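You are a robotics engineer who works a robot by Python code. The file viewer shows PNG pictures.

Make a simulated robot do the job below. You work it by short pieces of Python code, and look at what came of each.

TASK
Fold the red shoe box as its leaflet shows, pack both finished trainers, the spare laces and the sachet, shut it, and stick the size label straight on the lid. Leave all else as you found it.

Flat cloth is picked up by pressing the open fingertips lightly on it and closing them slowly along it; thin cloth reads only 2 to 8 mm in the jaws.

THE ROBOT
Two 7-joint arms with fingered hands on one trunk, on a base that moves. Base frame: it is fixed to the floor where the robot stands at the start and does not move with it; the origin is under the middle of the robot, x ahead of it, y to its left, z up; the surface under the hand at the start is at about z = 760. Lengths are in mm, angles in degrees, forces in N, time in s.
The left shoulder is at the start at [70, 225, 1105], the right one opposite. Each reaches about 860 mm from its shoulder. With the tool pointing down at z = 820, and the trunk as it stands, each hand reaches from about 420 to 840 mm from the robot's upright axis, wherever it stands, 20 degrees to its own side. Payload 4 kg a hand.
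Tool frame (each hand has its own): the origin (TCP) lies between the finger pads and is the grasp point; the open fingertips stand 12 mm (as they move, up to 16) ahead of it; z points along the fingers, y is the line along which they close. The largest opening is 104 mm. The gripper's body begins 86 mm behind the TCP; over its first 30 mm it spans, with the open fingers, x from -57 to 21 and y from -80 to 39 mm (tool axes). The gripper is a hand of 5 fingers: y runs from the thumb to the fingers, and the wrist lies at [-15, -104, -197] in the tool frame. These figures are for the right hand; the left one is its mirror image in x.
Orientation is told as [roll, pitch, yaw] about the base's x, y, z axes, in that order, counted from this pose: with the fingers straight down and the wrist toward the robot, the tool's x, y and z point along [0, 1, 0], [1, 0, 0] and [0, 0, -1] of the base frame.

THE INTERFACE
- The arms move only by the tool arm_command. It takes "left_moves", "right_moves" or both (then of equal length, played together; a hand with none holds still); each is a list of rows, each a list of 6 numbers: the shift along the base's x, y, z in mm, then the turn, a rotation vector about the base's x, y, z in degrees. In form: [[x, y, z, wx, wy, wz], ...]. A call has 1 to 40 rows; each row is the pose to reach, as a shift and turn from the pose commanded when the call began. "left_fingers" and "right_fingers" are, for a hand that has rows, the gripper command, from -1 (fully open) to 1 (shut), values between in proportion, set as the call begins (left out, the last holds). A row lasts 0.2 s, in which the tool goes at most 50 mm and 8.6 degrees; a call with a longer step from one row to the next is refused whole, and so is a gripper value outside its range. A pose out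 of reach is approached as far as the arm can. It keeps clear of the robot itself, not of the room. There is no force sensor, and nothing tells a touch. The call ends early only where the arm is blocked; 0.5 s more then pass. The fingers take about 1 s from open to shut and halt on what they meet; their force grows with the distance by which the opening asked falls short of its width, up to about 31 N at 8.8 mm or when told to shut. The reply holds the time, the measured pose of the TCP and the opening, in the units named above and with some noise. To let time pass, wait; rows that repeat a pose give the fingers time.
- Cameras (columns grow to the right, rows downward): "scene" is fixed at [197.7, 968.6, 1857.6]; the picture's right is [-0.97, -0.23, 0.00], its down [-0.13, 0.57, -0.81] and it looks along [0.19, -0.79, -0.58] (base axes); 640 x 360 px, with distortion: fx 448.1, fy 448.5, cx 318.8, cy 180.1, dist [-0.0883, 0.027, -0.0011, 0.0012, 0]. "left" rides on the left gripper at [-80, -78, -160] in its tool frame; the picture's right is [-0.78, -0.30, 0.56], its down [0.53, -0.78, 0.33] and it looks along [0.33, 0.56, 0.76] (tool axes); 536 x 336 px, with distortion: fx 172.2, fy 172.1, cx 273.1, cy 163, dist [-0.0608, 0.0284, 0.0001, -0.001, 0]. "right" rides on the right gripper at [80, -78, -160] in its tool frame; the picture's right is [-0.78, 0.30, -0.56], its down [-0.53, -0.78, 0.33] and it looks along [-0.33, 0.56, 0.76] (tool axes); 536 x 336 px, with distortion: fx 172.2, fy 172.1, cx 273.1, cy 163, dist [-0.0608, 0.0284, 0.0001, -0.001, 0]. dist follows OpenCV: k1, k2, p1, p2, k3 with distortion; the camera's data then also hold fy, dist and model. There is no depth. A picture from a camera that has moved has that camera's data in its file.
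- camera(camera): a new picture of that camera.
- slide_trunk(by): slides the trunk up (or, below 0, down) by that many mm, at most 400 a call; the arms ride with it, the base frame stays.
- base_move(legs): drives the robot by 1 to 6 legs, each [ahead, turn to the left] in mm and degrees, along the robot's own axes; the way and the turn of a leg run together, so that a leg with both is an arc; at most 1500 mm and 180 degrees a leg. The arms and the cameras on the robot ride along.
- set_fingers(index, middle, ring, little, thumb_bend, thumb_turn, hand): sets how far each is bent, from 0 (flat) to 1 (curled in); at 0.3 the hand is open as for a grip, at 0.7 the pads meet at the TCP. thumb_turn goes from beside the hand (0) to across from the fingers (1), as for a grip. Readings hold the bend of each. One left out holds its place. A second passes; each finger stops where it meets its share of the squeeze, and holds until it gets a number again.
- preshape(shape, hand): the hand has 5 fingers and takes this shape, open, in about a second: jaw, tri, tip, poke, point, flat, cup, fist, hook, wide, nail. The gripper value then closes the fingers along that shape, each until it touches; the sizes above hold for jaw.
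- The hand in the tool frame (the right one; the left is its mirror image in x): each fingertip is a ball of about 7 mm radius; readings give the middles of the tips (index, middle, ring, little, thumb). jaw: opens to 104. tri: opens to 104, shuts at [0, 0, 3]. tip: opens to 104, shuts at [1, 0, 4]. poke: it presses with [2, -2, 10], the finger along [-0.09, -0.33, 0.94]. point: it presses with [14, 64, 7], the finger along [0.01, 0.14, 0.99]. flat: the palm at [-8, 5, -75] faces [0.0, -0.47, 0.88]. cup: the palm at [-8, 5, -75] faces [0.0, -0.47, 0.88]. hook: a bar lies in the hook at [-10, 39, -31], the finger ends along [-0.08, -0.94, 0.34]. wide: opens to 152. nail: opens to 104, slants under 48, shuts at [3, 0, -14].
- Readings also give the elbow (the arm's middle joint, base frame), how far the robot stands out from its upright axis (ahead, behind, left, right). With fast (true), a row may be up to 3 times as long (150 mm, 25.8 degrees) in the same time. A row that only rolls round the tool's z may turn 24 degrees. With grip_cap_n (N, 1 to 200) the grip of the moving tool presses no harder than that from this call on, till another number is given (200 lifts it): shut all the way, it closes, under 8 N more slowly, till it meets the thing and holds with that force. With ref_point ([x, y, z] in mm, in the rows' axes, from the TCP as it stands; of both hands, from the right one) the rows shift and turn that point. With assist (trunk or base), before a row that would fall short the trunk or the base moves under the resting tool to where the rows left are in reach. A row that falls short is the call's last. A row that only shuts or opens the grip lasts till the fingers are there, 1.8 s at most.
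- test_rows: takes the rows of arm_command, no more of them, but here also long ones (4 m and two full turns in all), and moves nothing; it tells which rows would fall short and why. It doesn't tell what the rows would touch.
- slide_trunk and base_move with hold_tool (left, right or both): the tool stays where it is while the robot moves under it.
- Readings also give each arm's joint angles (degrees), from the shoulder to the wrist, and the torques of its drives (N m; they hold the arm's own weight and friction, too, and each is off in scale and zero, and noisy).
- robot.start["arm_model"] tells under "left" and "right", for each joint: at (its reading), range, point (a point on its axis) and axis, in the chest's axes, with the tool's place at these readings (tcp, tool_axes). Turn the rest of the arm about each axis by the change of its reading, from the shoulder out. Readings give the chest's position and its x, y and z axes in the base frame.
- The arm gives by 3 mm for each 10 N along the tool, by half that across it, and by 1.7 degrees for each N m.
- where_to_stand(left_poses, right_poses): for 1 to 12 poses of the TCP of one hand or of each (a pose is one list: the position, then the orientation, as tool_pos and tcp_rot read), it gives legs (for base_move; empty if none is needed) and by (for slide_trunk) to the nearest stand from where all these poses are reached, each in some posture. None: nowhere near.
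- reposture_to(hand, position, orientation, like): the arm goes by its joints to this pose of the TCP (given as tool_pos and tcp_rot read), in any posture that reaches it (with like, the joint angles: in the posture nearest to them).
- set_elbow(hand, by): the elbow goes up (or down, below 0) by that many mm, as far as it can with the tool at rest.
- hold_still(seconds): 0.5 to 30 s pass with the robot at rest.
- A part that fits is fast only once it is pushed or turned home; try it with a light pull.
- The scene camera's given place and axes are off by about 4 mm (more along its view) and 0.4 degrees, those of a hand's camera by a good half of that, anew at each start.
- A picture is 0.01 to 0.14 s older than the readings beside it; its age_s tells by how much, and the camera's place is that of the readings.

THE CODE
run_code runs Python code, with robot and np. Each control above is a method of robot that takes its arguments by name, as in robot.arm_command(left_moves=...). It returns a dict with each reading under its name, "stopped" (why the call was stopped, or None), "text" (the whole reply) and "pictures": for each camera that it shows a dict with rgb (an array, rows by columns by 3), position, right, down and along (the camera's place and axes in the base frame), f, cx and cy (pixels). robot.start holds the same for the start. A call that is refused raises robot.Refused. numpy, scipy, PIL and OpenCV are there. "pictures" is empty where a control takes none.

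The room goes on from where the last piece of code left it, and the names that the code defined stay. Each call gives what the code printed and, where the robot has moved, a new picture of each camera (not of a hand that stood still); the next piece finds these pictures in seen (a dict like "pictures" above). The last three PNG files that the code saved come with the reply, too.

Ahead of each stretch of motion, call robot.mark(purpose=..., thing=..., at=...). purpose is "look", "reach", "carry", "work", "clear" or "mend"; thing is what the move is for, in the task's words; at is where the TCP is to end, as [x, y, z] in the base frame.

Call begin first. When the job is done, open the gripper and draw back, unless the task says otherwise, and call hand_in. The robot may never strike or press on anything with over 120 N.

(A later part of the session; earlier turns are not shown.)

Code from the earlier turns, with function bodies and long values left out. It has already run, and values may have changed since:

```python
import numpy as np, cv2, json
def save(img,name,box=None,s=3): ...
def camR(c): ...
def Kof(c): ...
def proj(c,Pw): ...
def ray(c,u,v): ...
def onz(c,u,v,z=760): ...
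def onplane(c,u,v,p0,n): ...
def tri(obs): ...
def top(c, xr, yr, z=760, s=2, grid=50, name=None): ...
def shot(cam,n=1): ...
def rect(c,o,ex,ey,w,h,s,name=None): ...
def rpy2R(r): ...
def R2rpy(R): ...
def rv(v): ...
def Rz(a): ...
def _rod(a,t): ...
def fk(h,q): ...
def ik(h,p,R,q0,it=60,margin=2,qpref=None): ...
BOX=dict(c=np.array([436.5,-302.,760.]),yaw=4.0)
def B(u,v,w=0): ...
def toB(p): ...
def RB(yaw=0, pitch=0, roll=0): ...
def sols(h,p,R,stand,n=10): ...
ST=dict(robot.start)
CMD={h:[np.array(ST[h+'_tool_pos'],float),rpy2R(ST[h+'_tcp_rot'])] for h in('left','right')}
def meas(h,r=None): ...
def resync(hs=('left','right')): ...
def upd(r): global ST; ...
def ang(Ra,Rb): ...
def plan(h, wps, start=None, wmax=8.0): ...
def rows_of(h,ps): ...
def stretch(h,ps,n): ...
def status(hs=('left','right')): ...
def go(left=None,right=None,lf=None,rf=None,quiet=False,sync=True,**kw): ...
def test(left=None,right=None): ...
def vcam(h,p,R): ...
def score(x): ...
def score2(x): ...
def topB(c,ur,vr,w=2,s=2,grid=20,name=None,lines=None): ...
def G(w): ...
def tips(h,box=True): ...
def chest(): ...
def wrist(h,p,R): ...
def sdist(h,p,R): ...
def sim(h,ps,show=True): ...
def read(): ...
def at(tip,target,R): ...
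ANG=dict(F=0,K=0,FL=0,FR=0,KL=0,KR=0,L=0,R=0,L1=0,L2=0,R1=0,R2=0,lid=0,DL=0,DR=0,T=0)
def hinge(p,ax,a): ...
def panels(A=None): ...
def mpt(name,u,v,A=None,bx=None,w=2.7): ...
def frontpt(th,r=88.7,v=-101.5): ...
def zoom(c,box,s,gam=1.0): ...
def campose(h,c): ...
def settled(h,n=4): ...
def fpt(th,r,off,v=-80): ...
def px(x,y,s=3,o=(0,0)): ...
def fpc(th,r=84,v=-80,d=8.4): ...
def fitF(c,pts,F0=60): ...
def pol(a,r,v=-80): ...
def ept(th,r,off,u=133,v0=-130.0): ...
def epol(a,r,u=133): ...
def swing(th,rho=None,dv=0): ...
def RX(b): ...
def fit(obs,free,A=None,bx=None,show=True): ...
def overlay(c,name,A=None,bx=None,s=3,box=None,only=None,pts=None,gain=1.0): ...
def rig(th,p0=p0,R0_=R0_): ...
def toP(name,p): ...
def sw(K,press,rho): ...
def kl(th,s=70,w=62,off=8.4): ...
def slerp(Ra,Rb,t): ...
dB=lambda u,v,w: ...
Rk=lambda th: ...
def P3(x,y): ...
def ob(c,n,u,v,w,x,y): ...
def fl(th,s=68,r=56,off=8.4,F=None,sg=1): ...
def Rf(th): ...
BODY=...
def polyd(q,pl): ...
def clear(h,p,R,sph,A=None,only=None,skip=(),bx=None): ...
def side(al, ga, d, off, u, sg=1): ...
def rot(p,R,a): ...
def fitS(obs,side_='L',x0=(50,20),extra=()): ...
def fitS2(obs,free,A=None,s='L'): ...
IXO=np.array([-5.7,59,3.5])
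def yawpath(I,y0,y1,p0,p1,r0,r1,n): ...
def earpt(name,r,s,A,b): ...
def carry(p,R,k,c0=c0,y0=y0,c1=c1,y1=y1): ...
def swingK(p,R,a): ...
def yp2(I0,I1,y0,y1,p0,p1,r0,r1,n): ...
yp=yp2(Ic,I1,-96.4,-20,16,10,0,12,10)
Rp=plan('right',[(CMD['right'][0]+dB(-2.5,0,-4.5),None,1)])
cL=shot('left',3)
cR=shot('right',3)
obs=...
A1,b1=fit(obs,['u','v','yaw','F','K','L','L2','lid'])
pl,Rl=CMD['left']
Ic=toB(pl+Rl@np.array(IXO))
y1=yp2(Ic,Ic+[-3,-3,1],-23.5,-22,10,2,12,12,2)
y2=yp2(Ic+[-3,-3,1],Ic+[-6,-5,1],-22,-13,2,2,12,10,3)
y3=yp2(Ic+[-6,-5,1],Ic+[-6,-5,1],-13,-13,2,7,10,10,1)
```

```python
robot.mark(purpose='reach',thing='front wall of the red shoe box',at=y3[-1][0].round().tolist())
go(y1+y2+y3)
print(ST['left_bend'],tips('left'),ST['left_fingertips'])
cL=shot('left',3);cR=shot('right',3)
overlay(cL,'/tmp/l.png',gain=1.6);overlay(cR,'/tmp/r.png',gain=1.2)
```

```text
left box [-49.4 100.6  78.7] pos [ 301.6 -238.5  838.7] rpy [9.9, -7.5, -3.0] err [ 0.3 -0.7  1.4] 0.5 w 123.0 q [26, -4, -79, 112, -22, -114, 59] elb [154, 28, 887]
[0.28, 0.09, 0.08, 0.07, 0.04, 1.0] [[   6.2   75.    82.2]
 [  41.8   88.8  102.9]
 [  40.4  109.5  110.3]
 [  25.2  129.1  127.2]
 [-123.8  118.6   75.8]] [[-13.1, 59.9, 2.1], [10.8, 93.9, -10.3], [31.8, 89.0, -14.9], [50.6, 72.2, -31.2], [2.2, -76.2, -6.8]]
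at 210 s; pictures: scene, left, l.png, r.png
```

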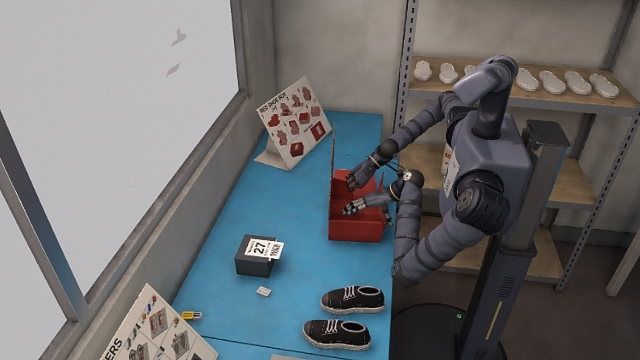

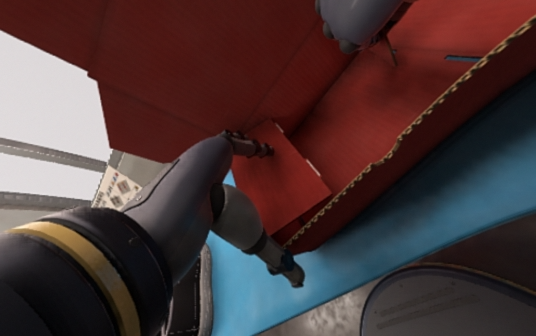

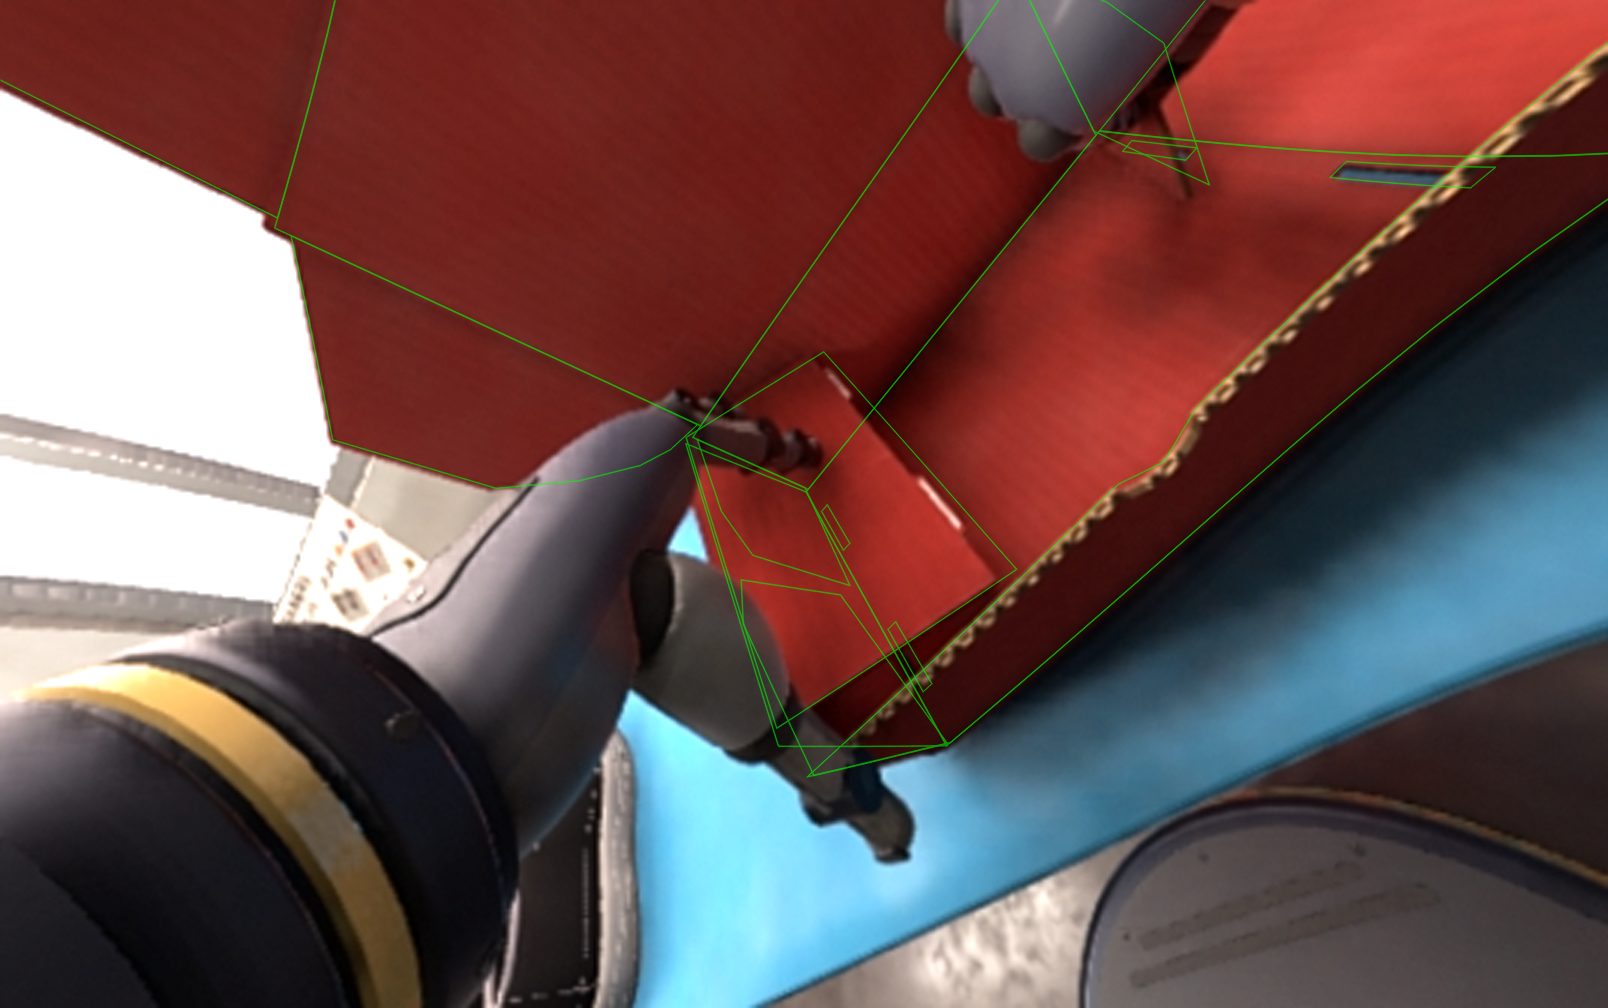

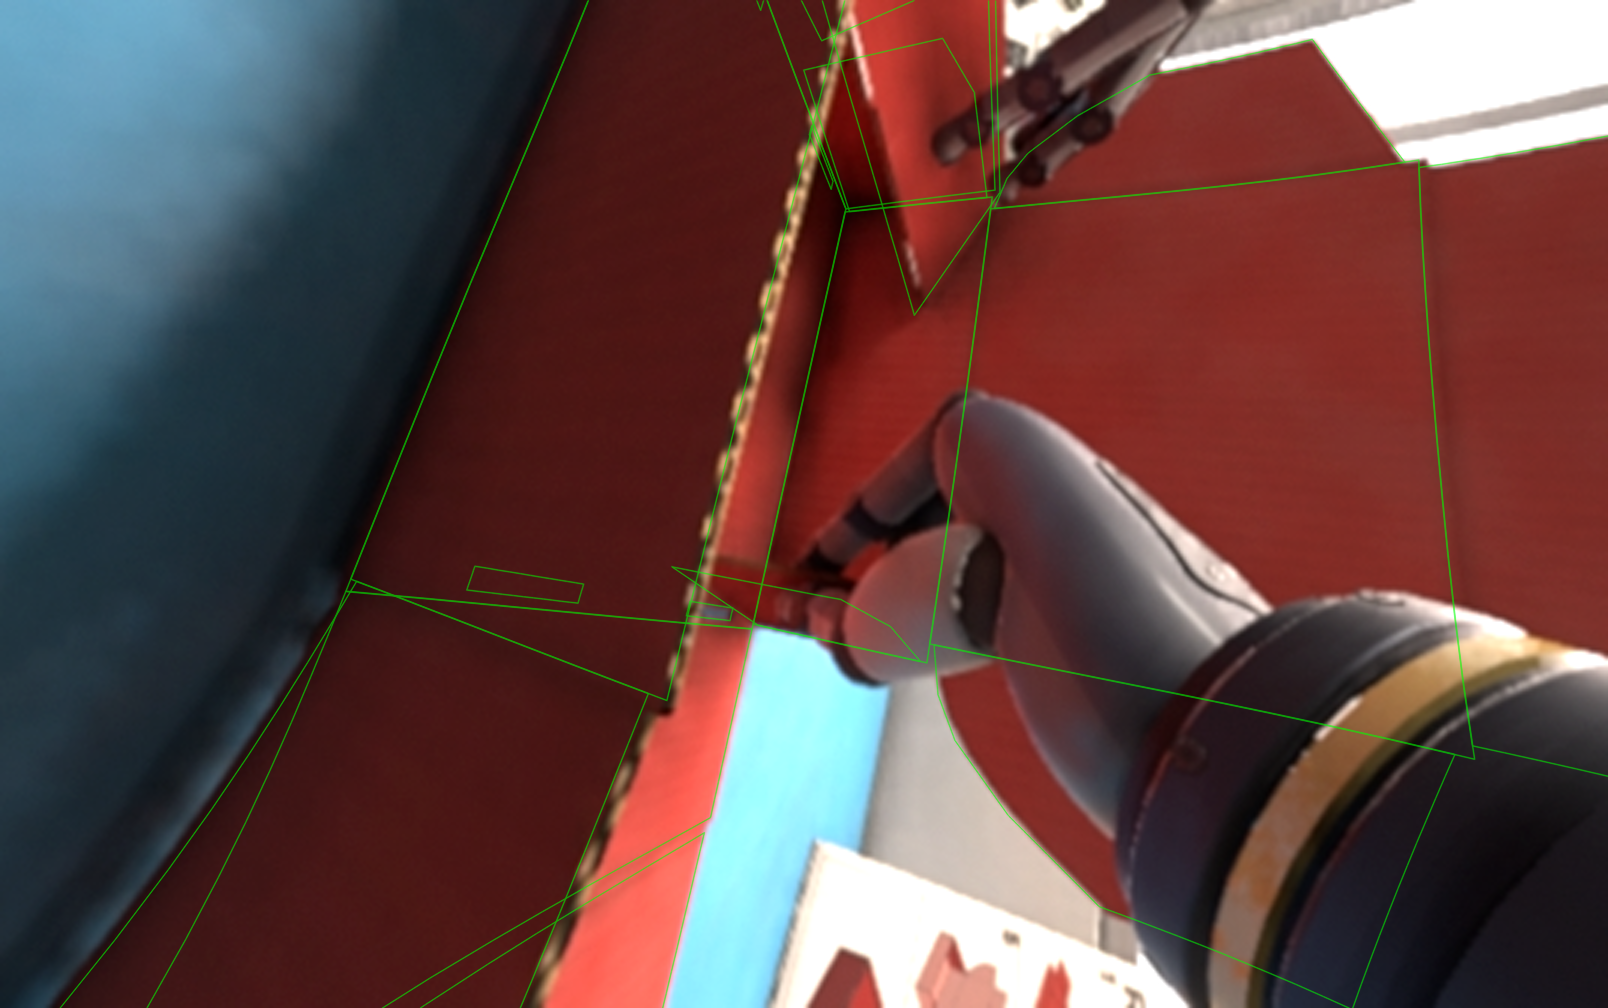

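```python
robot.mark(purpose='work',thing='front wall of the red shoe box',at=CMD['left'][0].round().tolist())
upd(robot.set_fingers(hand='left',thumb_bend=0.36))
status();print(ST['left_bend'],tips('left'),ST['left_fingertips'])
cL=shot('left',3);cR=shot('right',3)
overlay(cL,'/tmp/l.png',{'F':89},gain=1.6);overlay(cR,'/tmp/r.png',{'F':89},gain=1.2)
```

```text
left box [-49.3 100.8  78.4] pos [ 301.7 -238.3  838.4] rpy [9.9, -7.2, -3.0] err [ 0.4 -0.6  1.1] 0.2 w 97.7 q [26, -4, -79, 112, -22, -114, 59] elb [154, 28, 887]
right box [  23.2 -108.4   54.9] pos [ 409.1 -431.9  814.9] rpy [-40.4, 0.6, 77.5] err [2.  0.2 2.3] 0.6 w 0.0 q [-3, 78, -34, 124, 30, -19, -22] elb [67, -705, 1100]
[0.28, 0.09, 0.08, 0.07, 0.33, 1.0] [[  6.3  75.2  81.6]
 [ 42.   89.  102.1]
 [ 40.7 109.7 109.5]
 [ 25.6 129.2 126.6]
 [-93.2 126.9  74. ]] [[-13.1, 59.9, 2.1], [10.8, 93.9, -10.3], [31.8, 89.0, -14.9], [50.6, 72.2, -31.2], [15.7, -48.8, 1.0]]
at 211 s; pictures: scene, left, l.png, r.png
```

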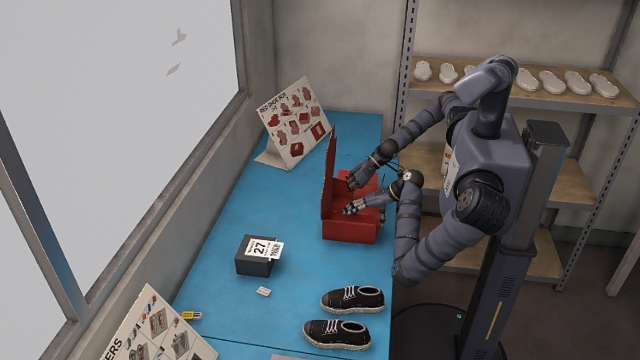

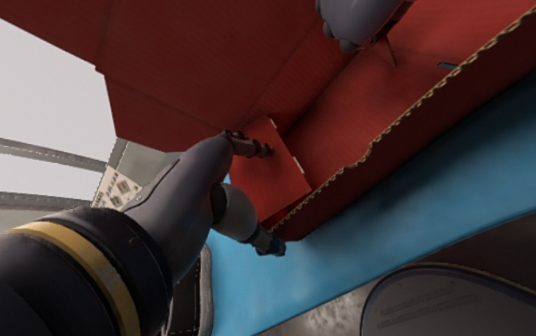

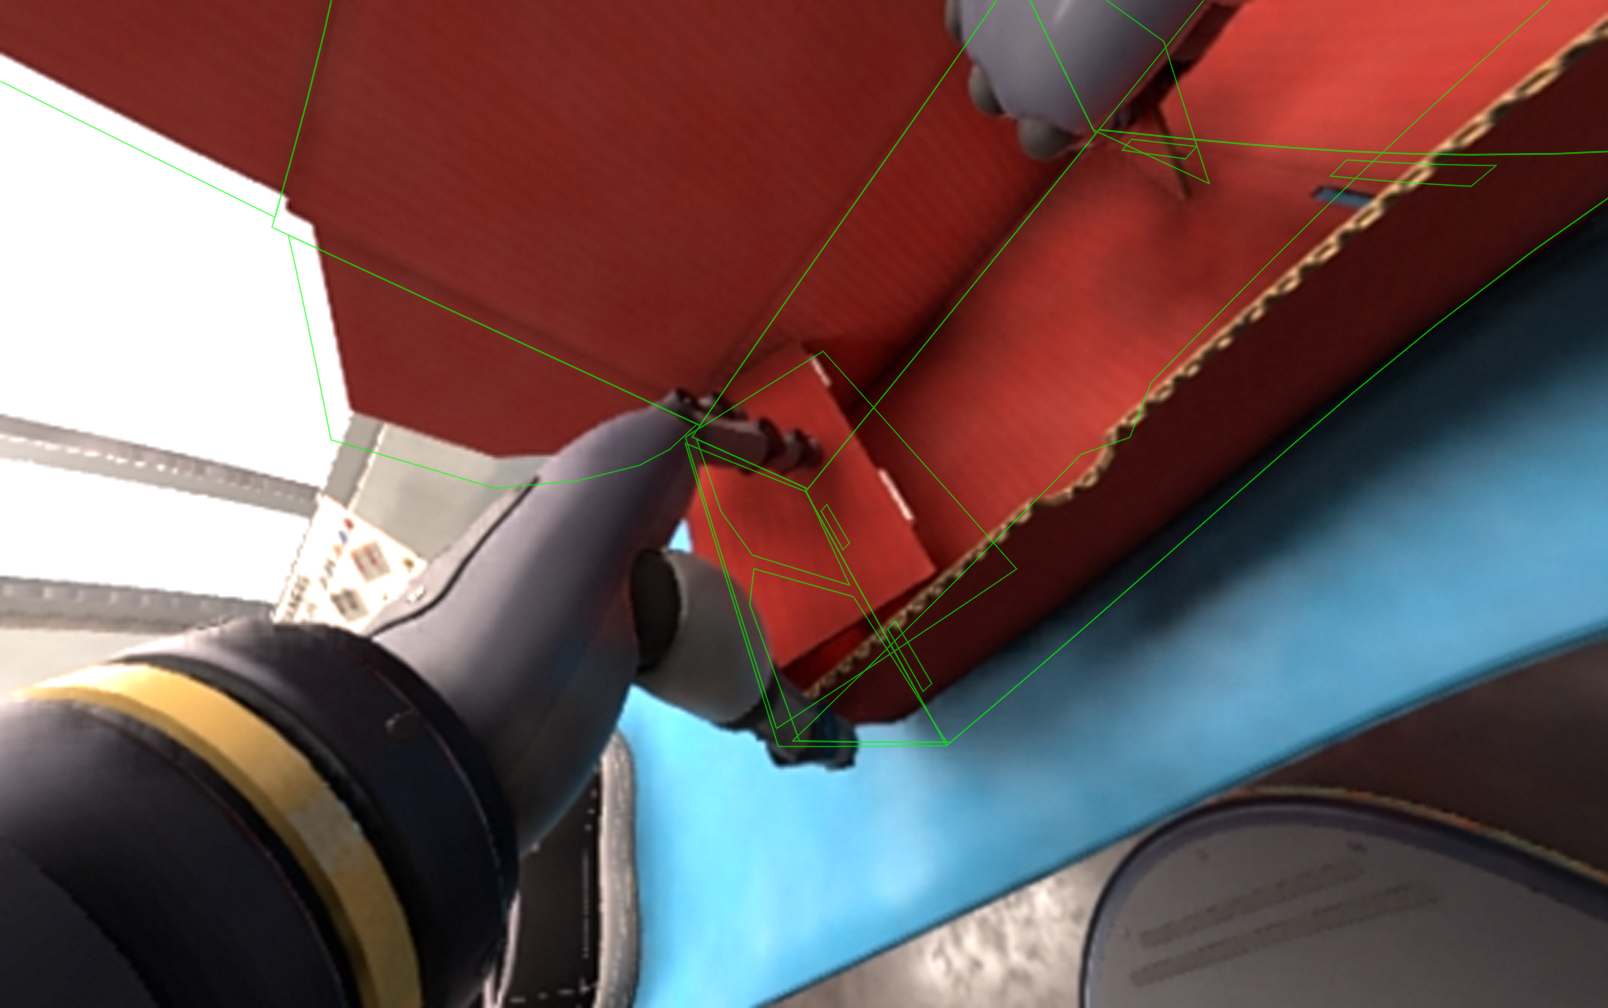

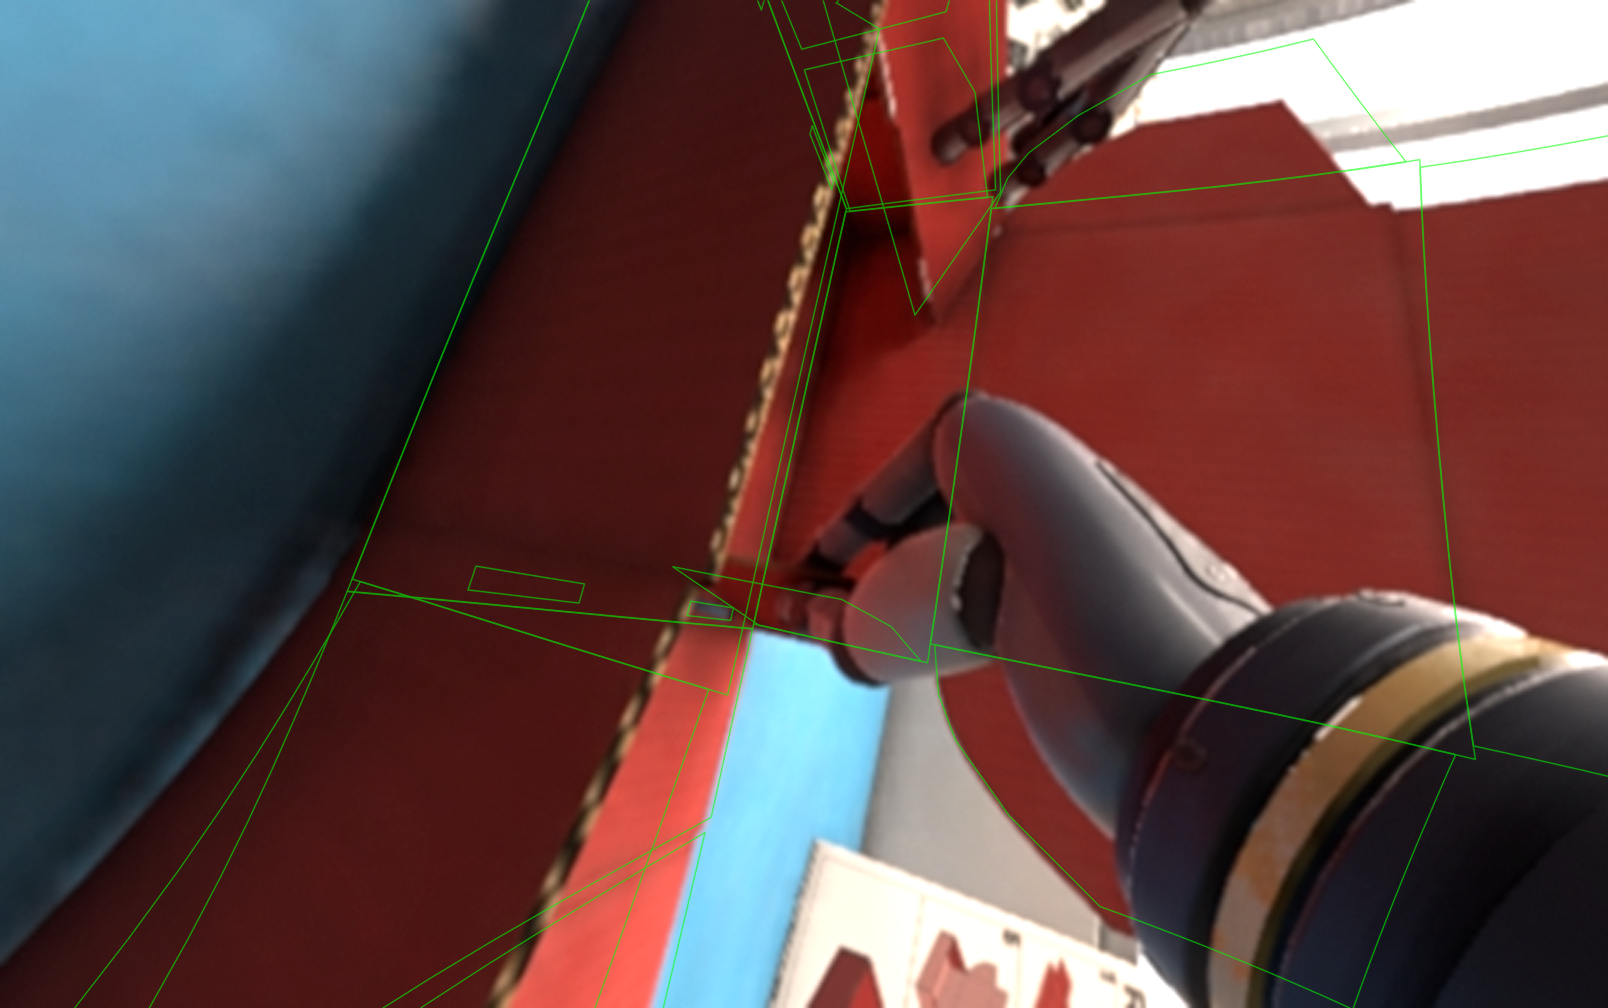

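```python
def fitg(obs,free,A=None,s='L'):
    A1=dict(A or {})
    for it in range(3):
        A1,b=fit(obs,free,A1,show=(it==2))
        g=(A1[s+'1']+A1[s+'2'])/2;A1[s+'1']=A1[s+'2']=g
    return A1,b
obs=[ob(cL,'base',-92,133,0,900,720),ob(cL,'lid',362,124,2.7,287,199),ob(cL,'DL',328,204,2.7,351,413),ob(cL,'F',-183,11,1.4,1034,504),ob(cL,'L2',-30,323.5,1.4,881,471),ob(cL,'L2',-67,323.5,1.4,911,519),ob(cL,'L2',-89,231,0,780,668),ob(cL,'L2',-86,322,0,936,570),
ob(cL,'base',-30,-127,2.7,1316,193),
ob(cR,'base',92,-133,2.7,752,630),ob(cR,'F',-183,-130.5,1.4,716,578),ob(cR,'lid',362,122,2.7,1390,205),ob(cR,'L2',67,323.5,1.4,927,293),ob(cR,'L2',-30,323.5,1.4,896,116),ob(cR,'base',92,130,2.7,858,233)]
A1,b1=fitg(obs,['u','v','yaw','F','K','L','L2','lid'])
overlay(cL,'/tmp/l.png',A1,b1,gain=1.6);overlay(cR,'/tmp/r.png',A1,b1,gain=1.2)
```

```text
{'u': 9.8, 'v': 5.9, 'yaw': -4.7, 'F': 83.3, 'K': 91.3, 'L': 84.6, 'L2': 57.0, 'lid': -1.1} c [ 376.2 -321.7  760. ] yaw 5.2 res [  1.9  -0.2   2.6   6.   -0.1  -1.4   0.2  -3.7   1.1  -3.8   4.4   1.3
 -17.8  11.5   2.7  -2.3   0.   -1.6   0.2   0.4  -1.5  -1.2  -1.8  -1.4
   0.1   4.4  -1.3   6.2  -1.    1.3]
at 211 s; pictures: l.png, r.png
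```

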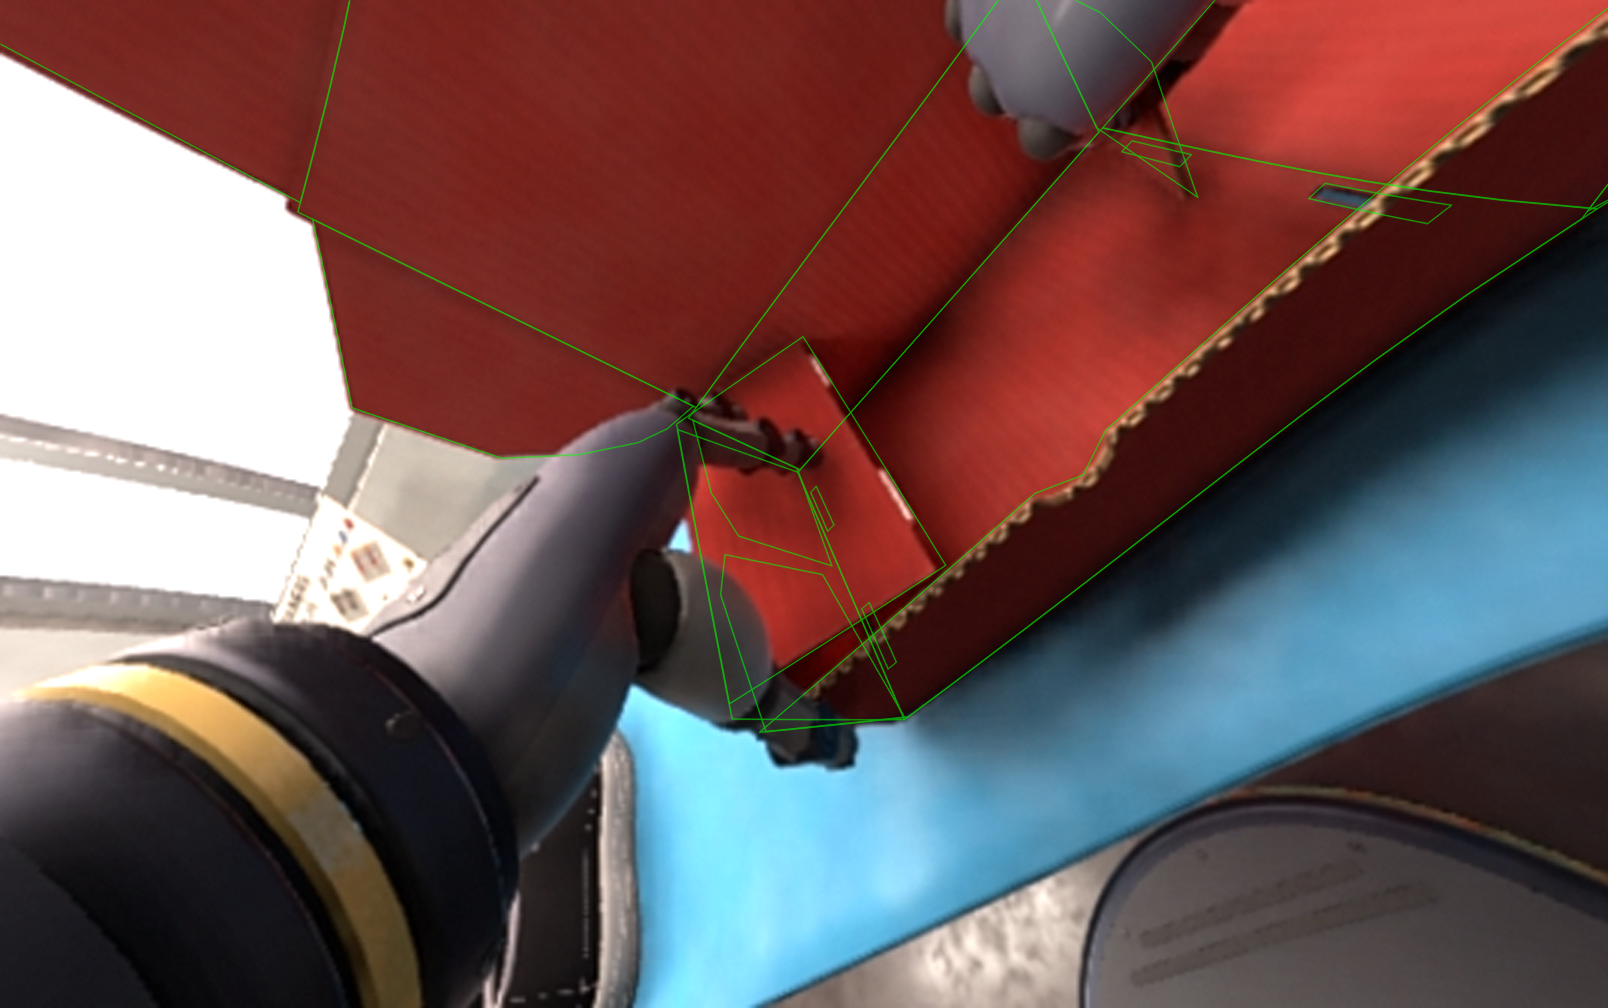

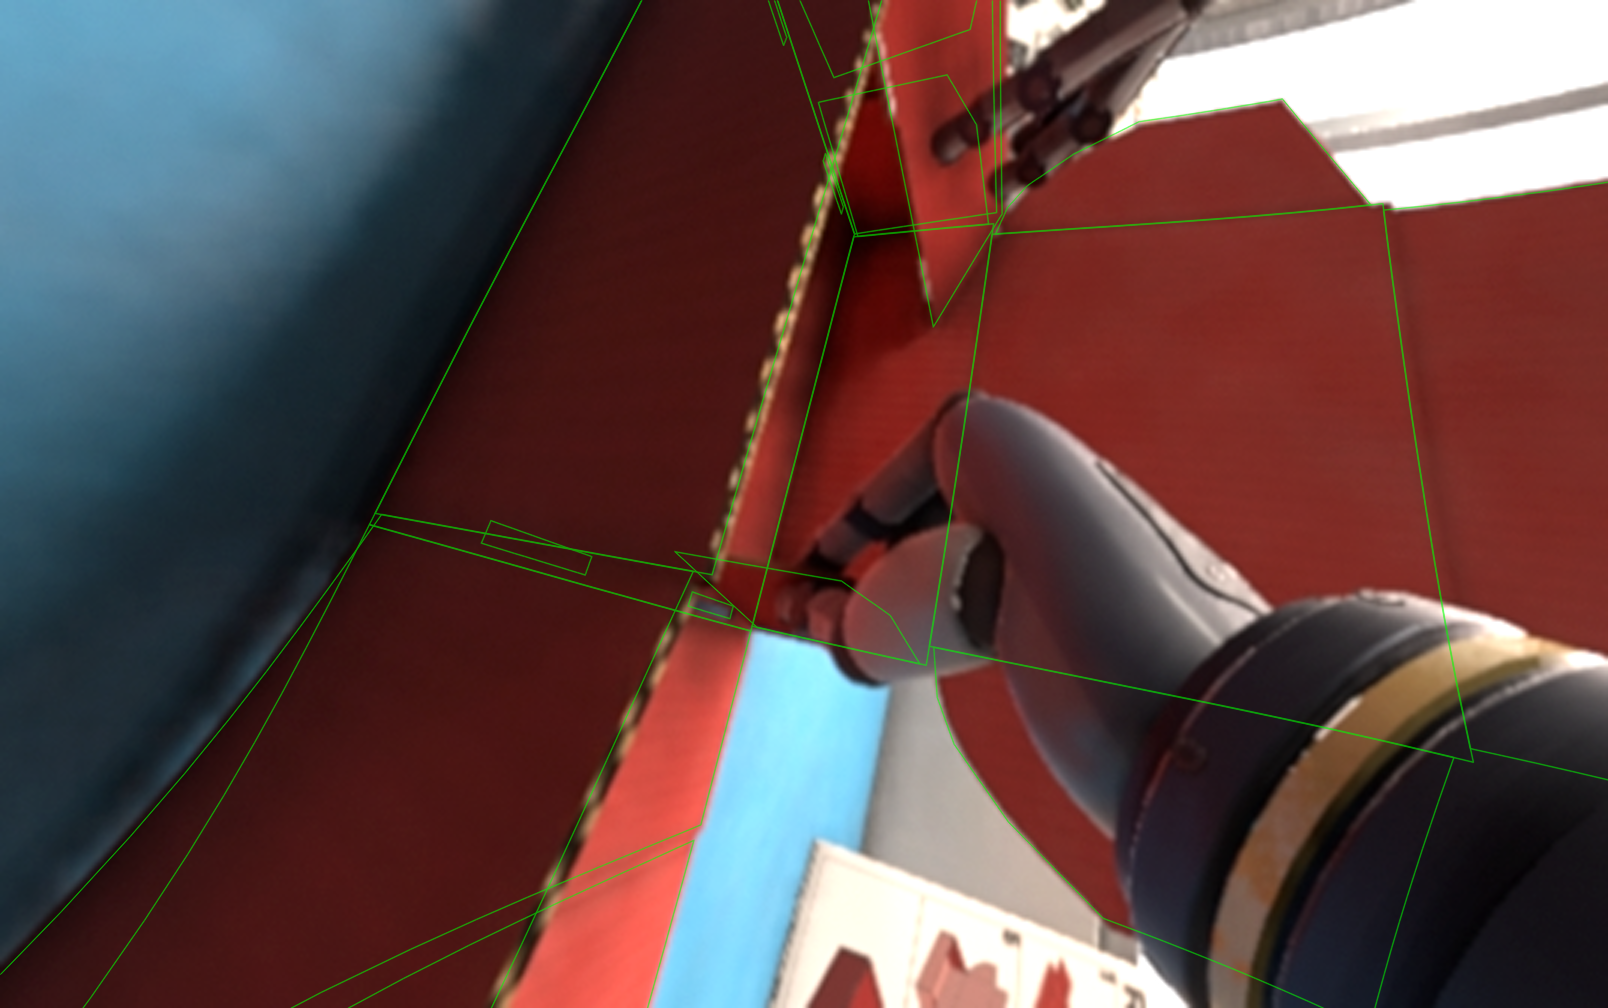

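```python
BOX.update(c=np.array([376.2,-321.7,760.]),yaw=5.2);ANG.update(F=83,K=90,L=86,L1=58,L2=58,lid=-1)
IXO=np.array([-13.1,59.9,2.1])
print(tips('left'))
pl,Rl=CMD['left'];Ic=toB(pl+Rl@IXO);print('cmd index',Ic,[toB(side(87,g,68,8.4,0)).round(1) for g in(102,114,125,138)])
up=yp2(Ic,Ic+[0,-1,11],-8.3,-10.5,7,12.5,10,10,3)
print([toB(p+R@np.array([15.7,-48.8,1])).round(1) for p,R in up])
robot.mark(purpose='work',thing='front wall of the red shoe box',at=up[-1][0].round().tolist())
go(up,plan('right',[(CMD['right'][0]+dB(1.5,0,2.5),None,1)]))
print(tips('left'))
cL=shot('left',3);overlay(cL,'/tmp/l0.png',{'L1':51,'L2':51},gain=1.6)
```

```text
[[  -9.1   68.8   81.6]
 [  25.3   85.5  102.1]
 [  22.4  106.   109.5]
 [   5.7  124.3  126.6]
 [-112.5  112.2   74. ]]
cmd index [-9.52169847 69.2781722  80.24198733] [array([-0. , 64.9, 94.9]), array([ 0. , 66.5, 80.3]), array([ 0. , 70.5, 67.4]), array([-0. , 78.3, 53.6])]
[array([-112.1,  113.8,   73.2]), array([-111.1,  114.7,   73.4]), array([-110. ,  115.6,   73.7])]
left box [-64.7  90.   83.5] pos [ 303.6 -237.9  843.5] rpy [10.1, -12.9, -5.3] err [ 1.  -1.4  1. ] 0.4 w 98.7 q [30, -2, -84, 114, -23, -113, 63] elb [172, 45, 896]
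right box [  24.  -113.    55.9] pos [ 410.3 -432.1  815.9] rpy [-40.3, 0.7, 77.6] err [1.6 0.  0.8] 0.5 w 0.0 q [-2, 78, -34, 124, 30, -19, -22] elb [73, -708, 1098]
[[ -11.5   65.5   90.1]
 [  24.3   82.5  116.2]
 [  21.4  103.3  123.1]
 [   3.9  122.4  138.2]
 [-112.6  113.5   74.9]]
at 213 s; pictures: scene, left, l0.png
```

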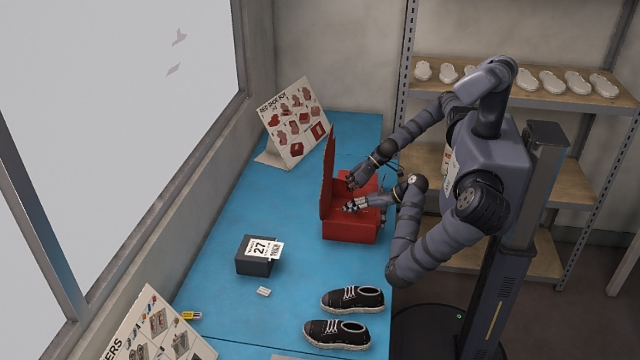

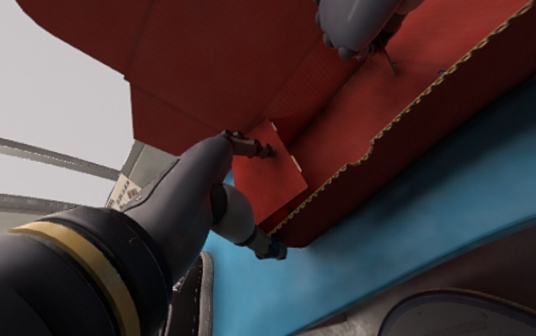

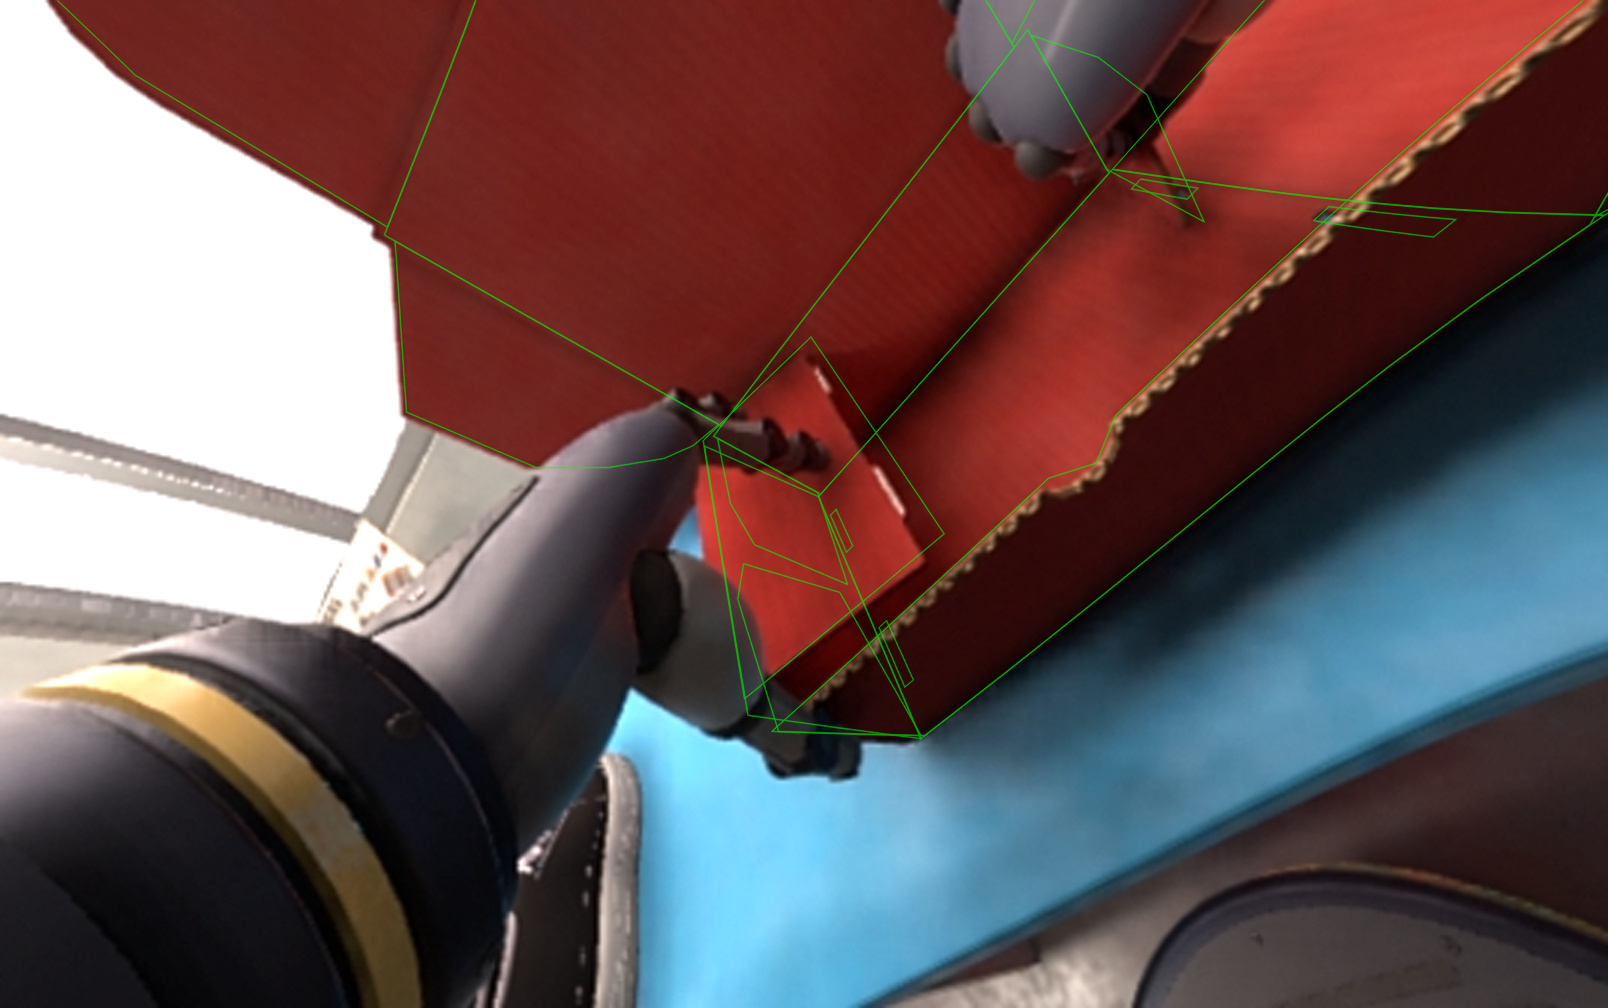

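```python
cR=shot('right',3)
obs=[ob(cL,'L2',-30,323.5,1.4,876,466),ob(cL,'L2',-67,323.5,1.4,903,515),ob(cL,'L2',-86,322,0,922,565),ob(cL,'L2',30,323.5,1.4,830,392),ob(cL,'L2',67,323.5,1.4,816,367)]
A1,b1=fitg(obs,['L','L2'])
print(panels(A1)['L2'][0] is not None,(np.linalg.inv(panels(A1)['L2'][0])@np.r_[tips('left')[0],1]).round(1))
overlay(cL,'/tmp/l.png',A1,b1,gain=1.6);overlay(cR,'/tmp/r.png',A1,b1,gain=1.2,s=6,box=(230,0,400,140))
```

```text
{'L': 79.3, 'L2': 55.1} c [ 376.2 -321.7  760. ] yaw 5.2 res [-1.5 -1.   1.2  1.9  0.4 -2.   0.4  1.6 -1.1 -0.1]
True [-11.5 311.3  -5.9   1. ]
at 213 s; pictures: l.png, r.png
```

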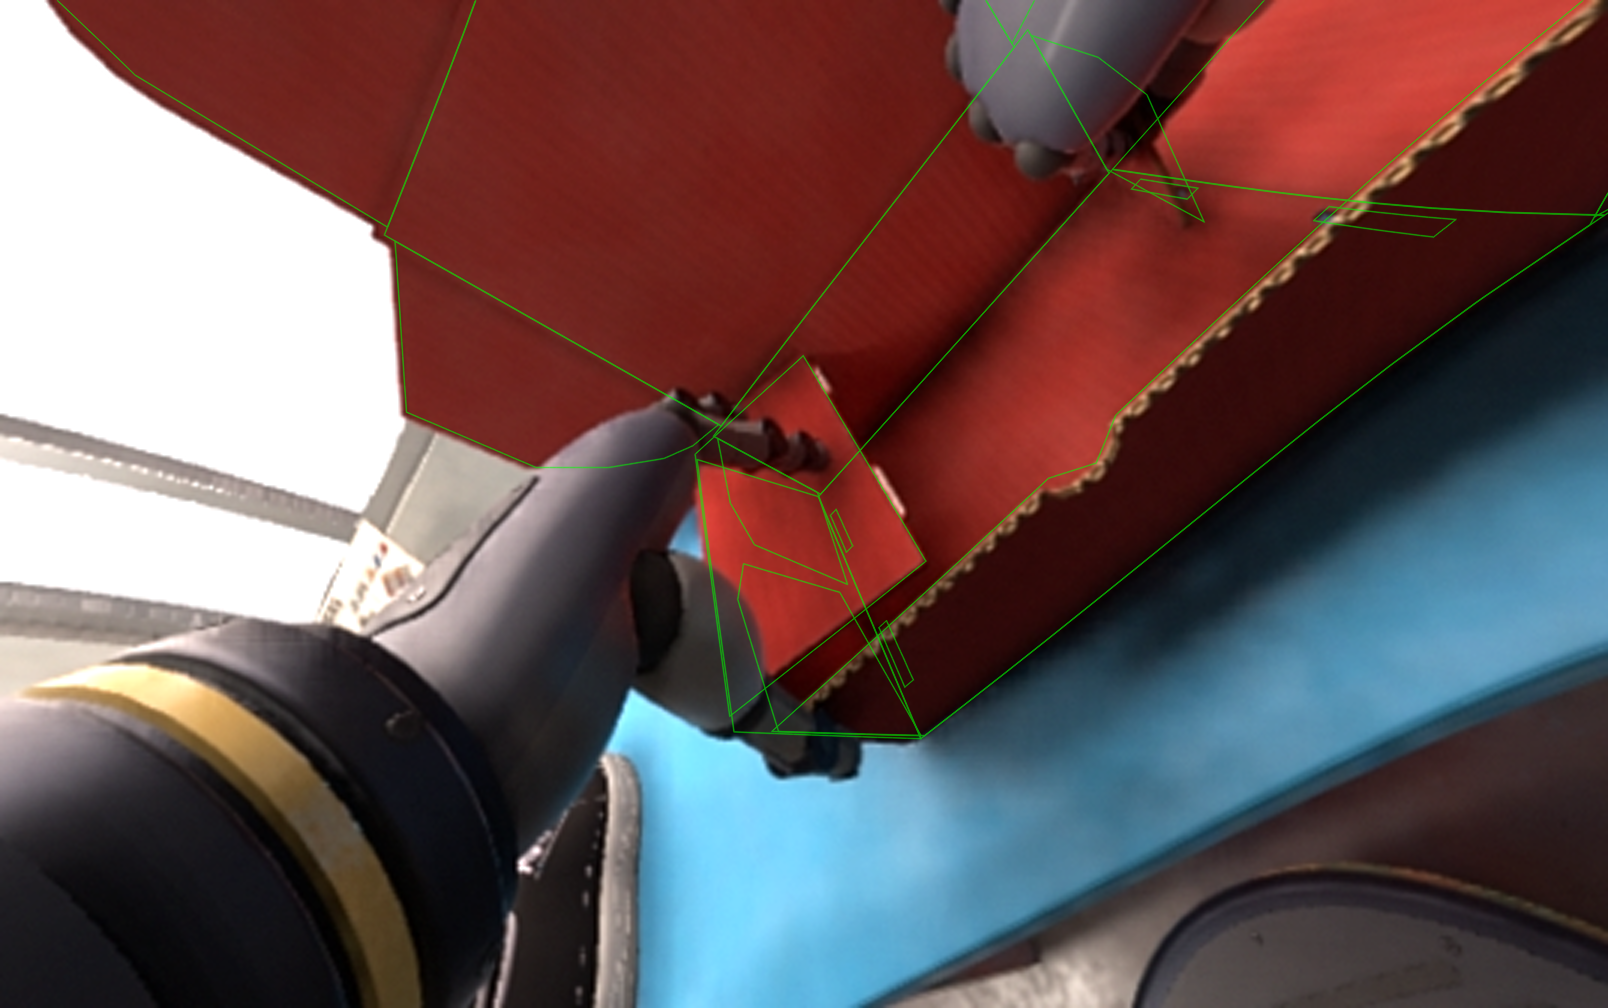

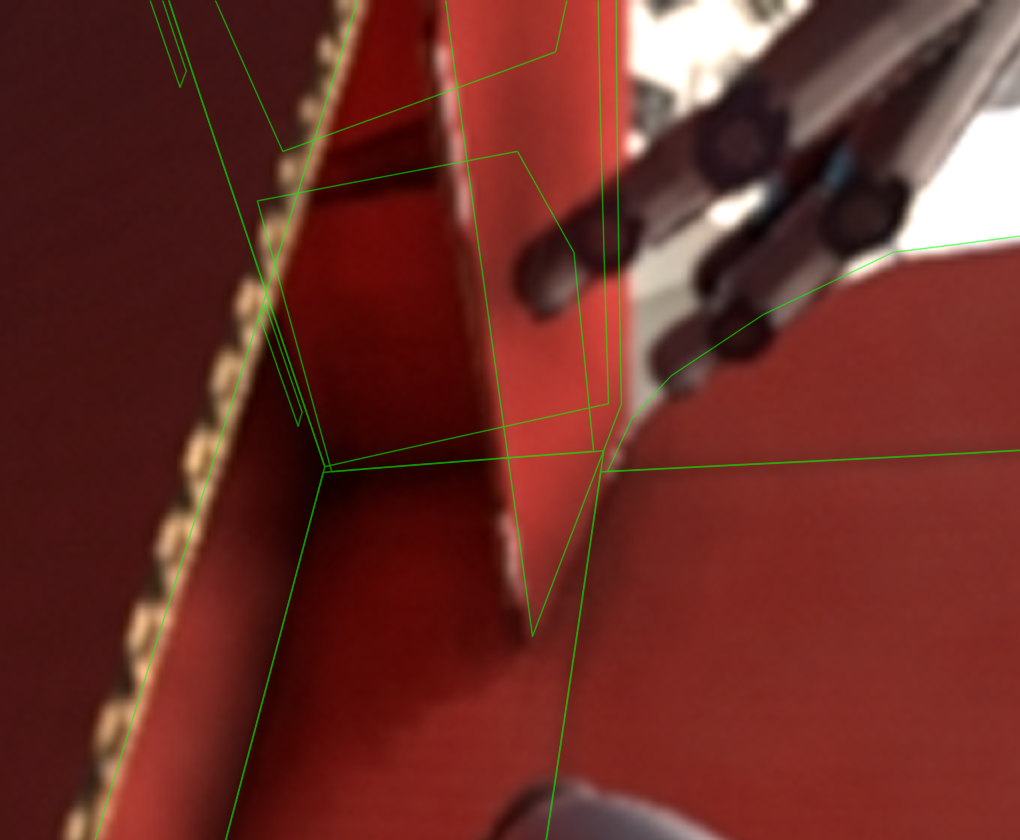

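```python
robot.mark(purpose='work',thing='front wall of the red shoe box',at=CMD['left'][0].round().tolist())
upd(robot.set_fingers(hand='left',middle=0.31,thumb_bend=0.46))
status();print(ST['left_bend'],tips('left'),ST['left_fingertips'])
cL=shot('left',3);cR=shot('right',3)
A1={'F':89,'L':79,'L1':55,'L2':55}
overlay(cL,'/tmp/l.png',A1,gain=1.6);overlay(cR,'/tmp/r.png',A1,gain=1.2)
```

```text
left box [-64.4  89.9  83.9] pos [ 303.9 -238.   843.9] rpy [10.1, -12.9, -5.4] err [ 1.2 -1.5  1.4] 0.4 w 93.8 q [30, -2, -84, 114, -23, -113, 63] elb [172, 45, 896]
right box [  24.  -113.    55.9] pos [ 410.3 -432.1  815.9] rpy [-40.3, 0.7, 77.6] err [1.6 0.  0.8] 0.5 w 0.0 q [-2, 78, -34, 124, 30, -19, -22] elb [73, -708, 1098]
[0.32, 0.29, 0.08, 0.07, 0.2, 1.0] [[ -12.2   65.5   90.7]
 [  -3.8   90.6   95.5]
 [  21.7  103.   123.5]
 [   4.2  122.2  138.6]
 [-110.6  111.6   74.6]] [[-15.2, 55.9, 3.2], [11.3, 60.5, 4.0], [31.8, 89.0, -14.9], [50.6, 72.2, -31.2], [13.0, -50.2, 0.3]]
at 214 s; pictures: scene, left, l.png, r.png
```

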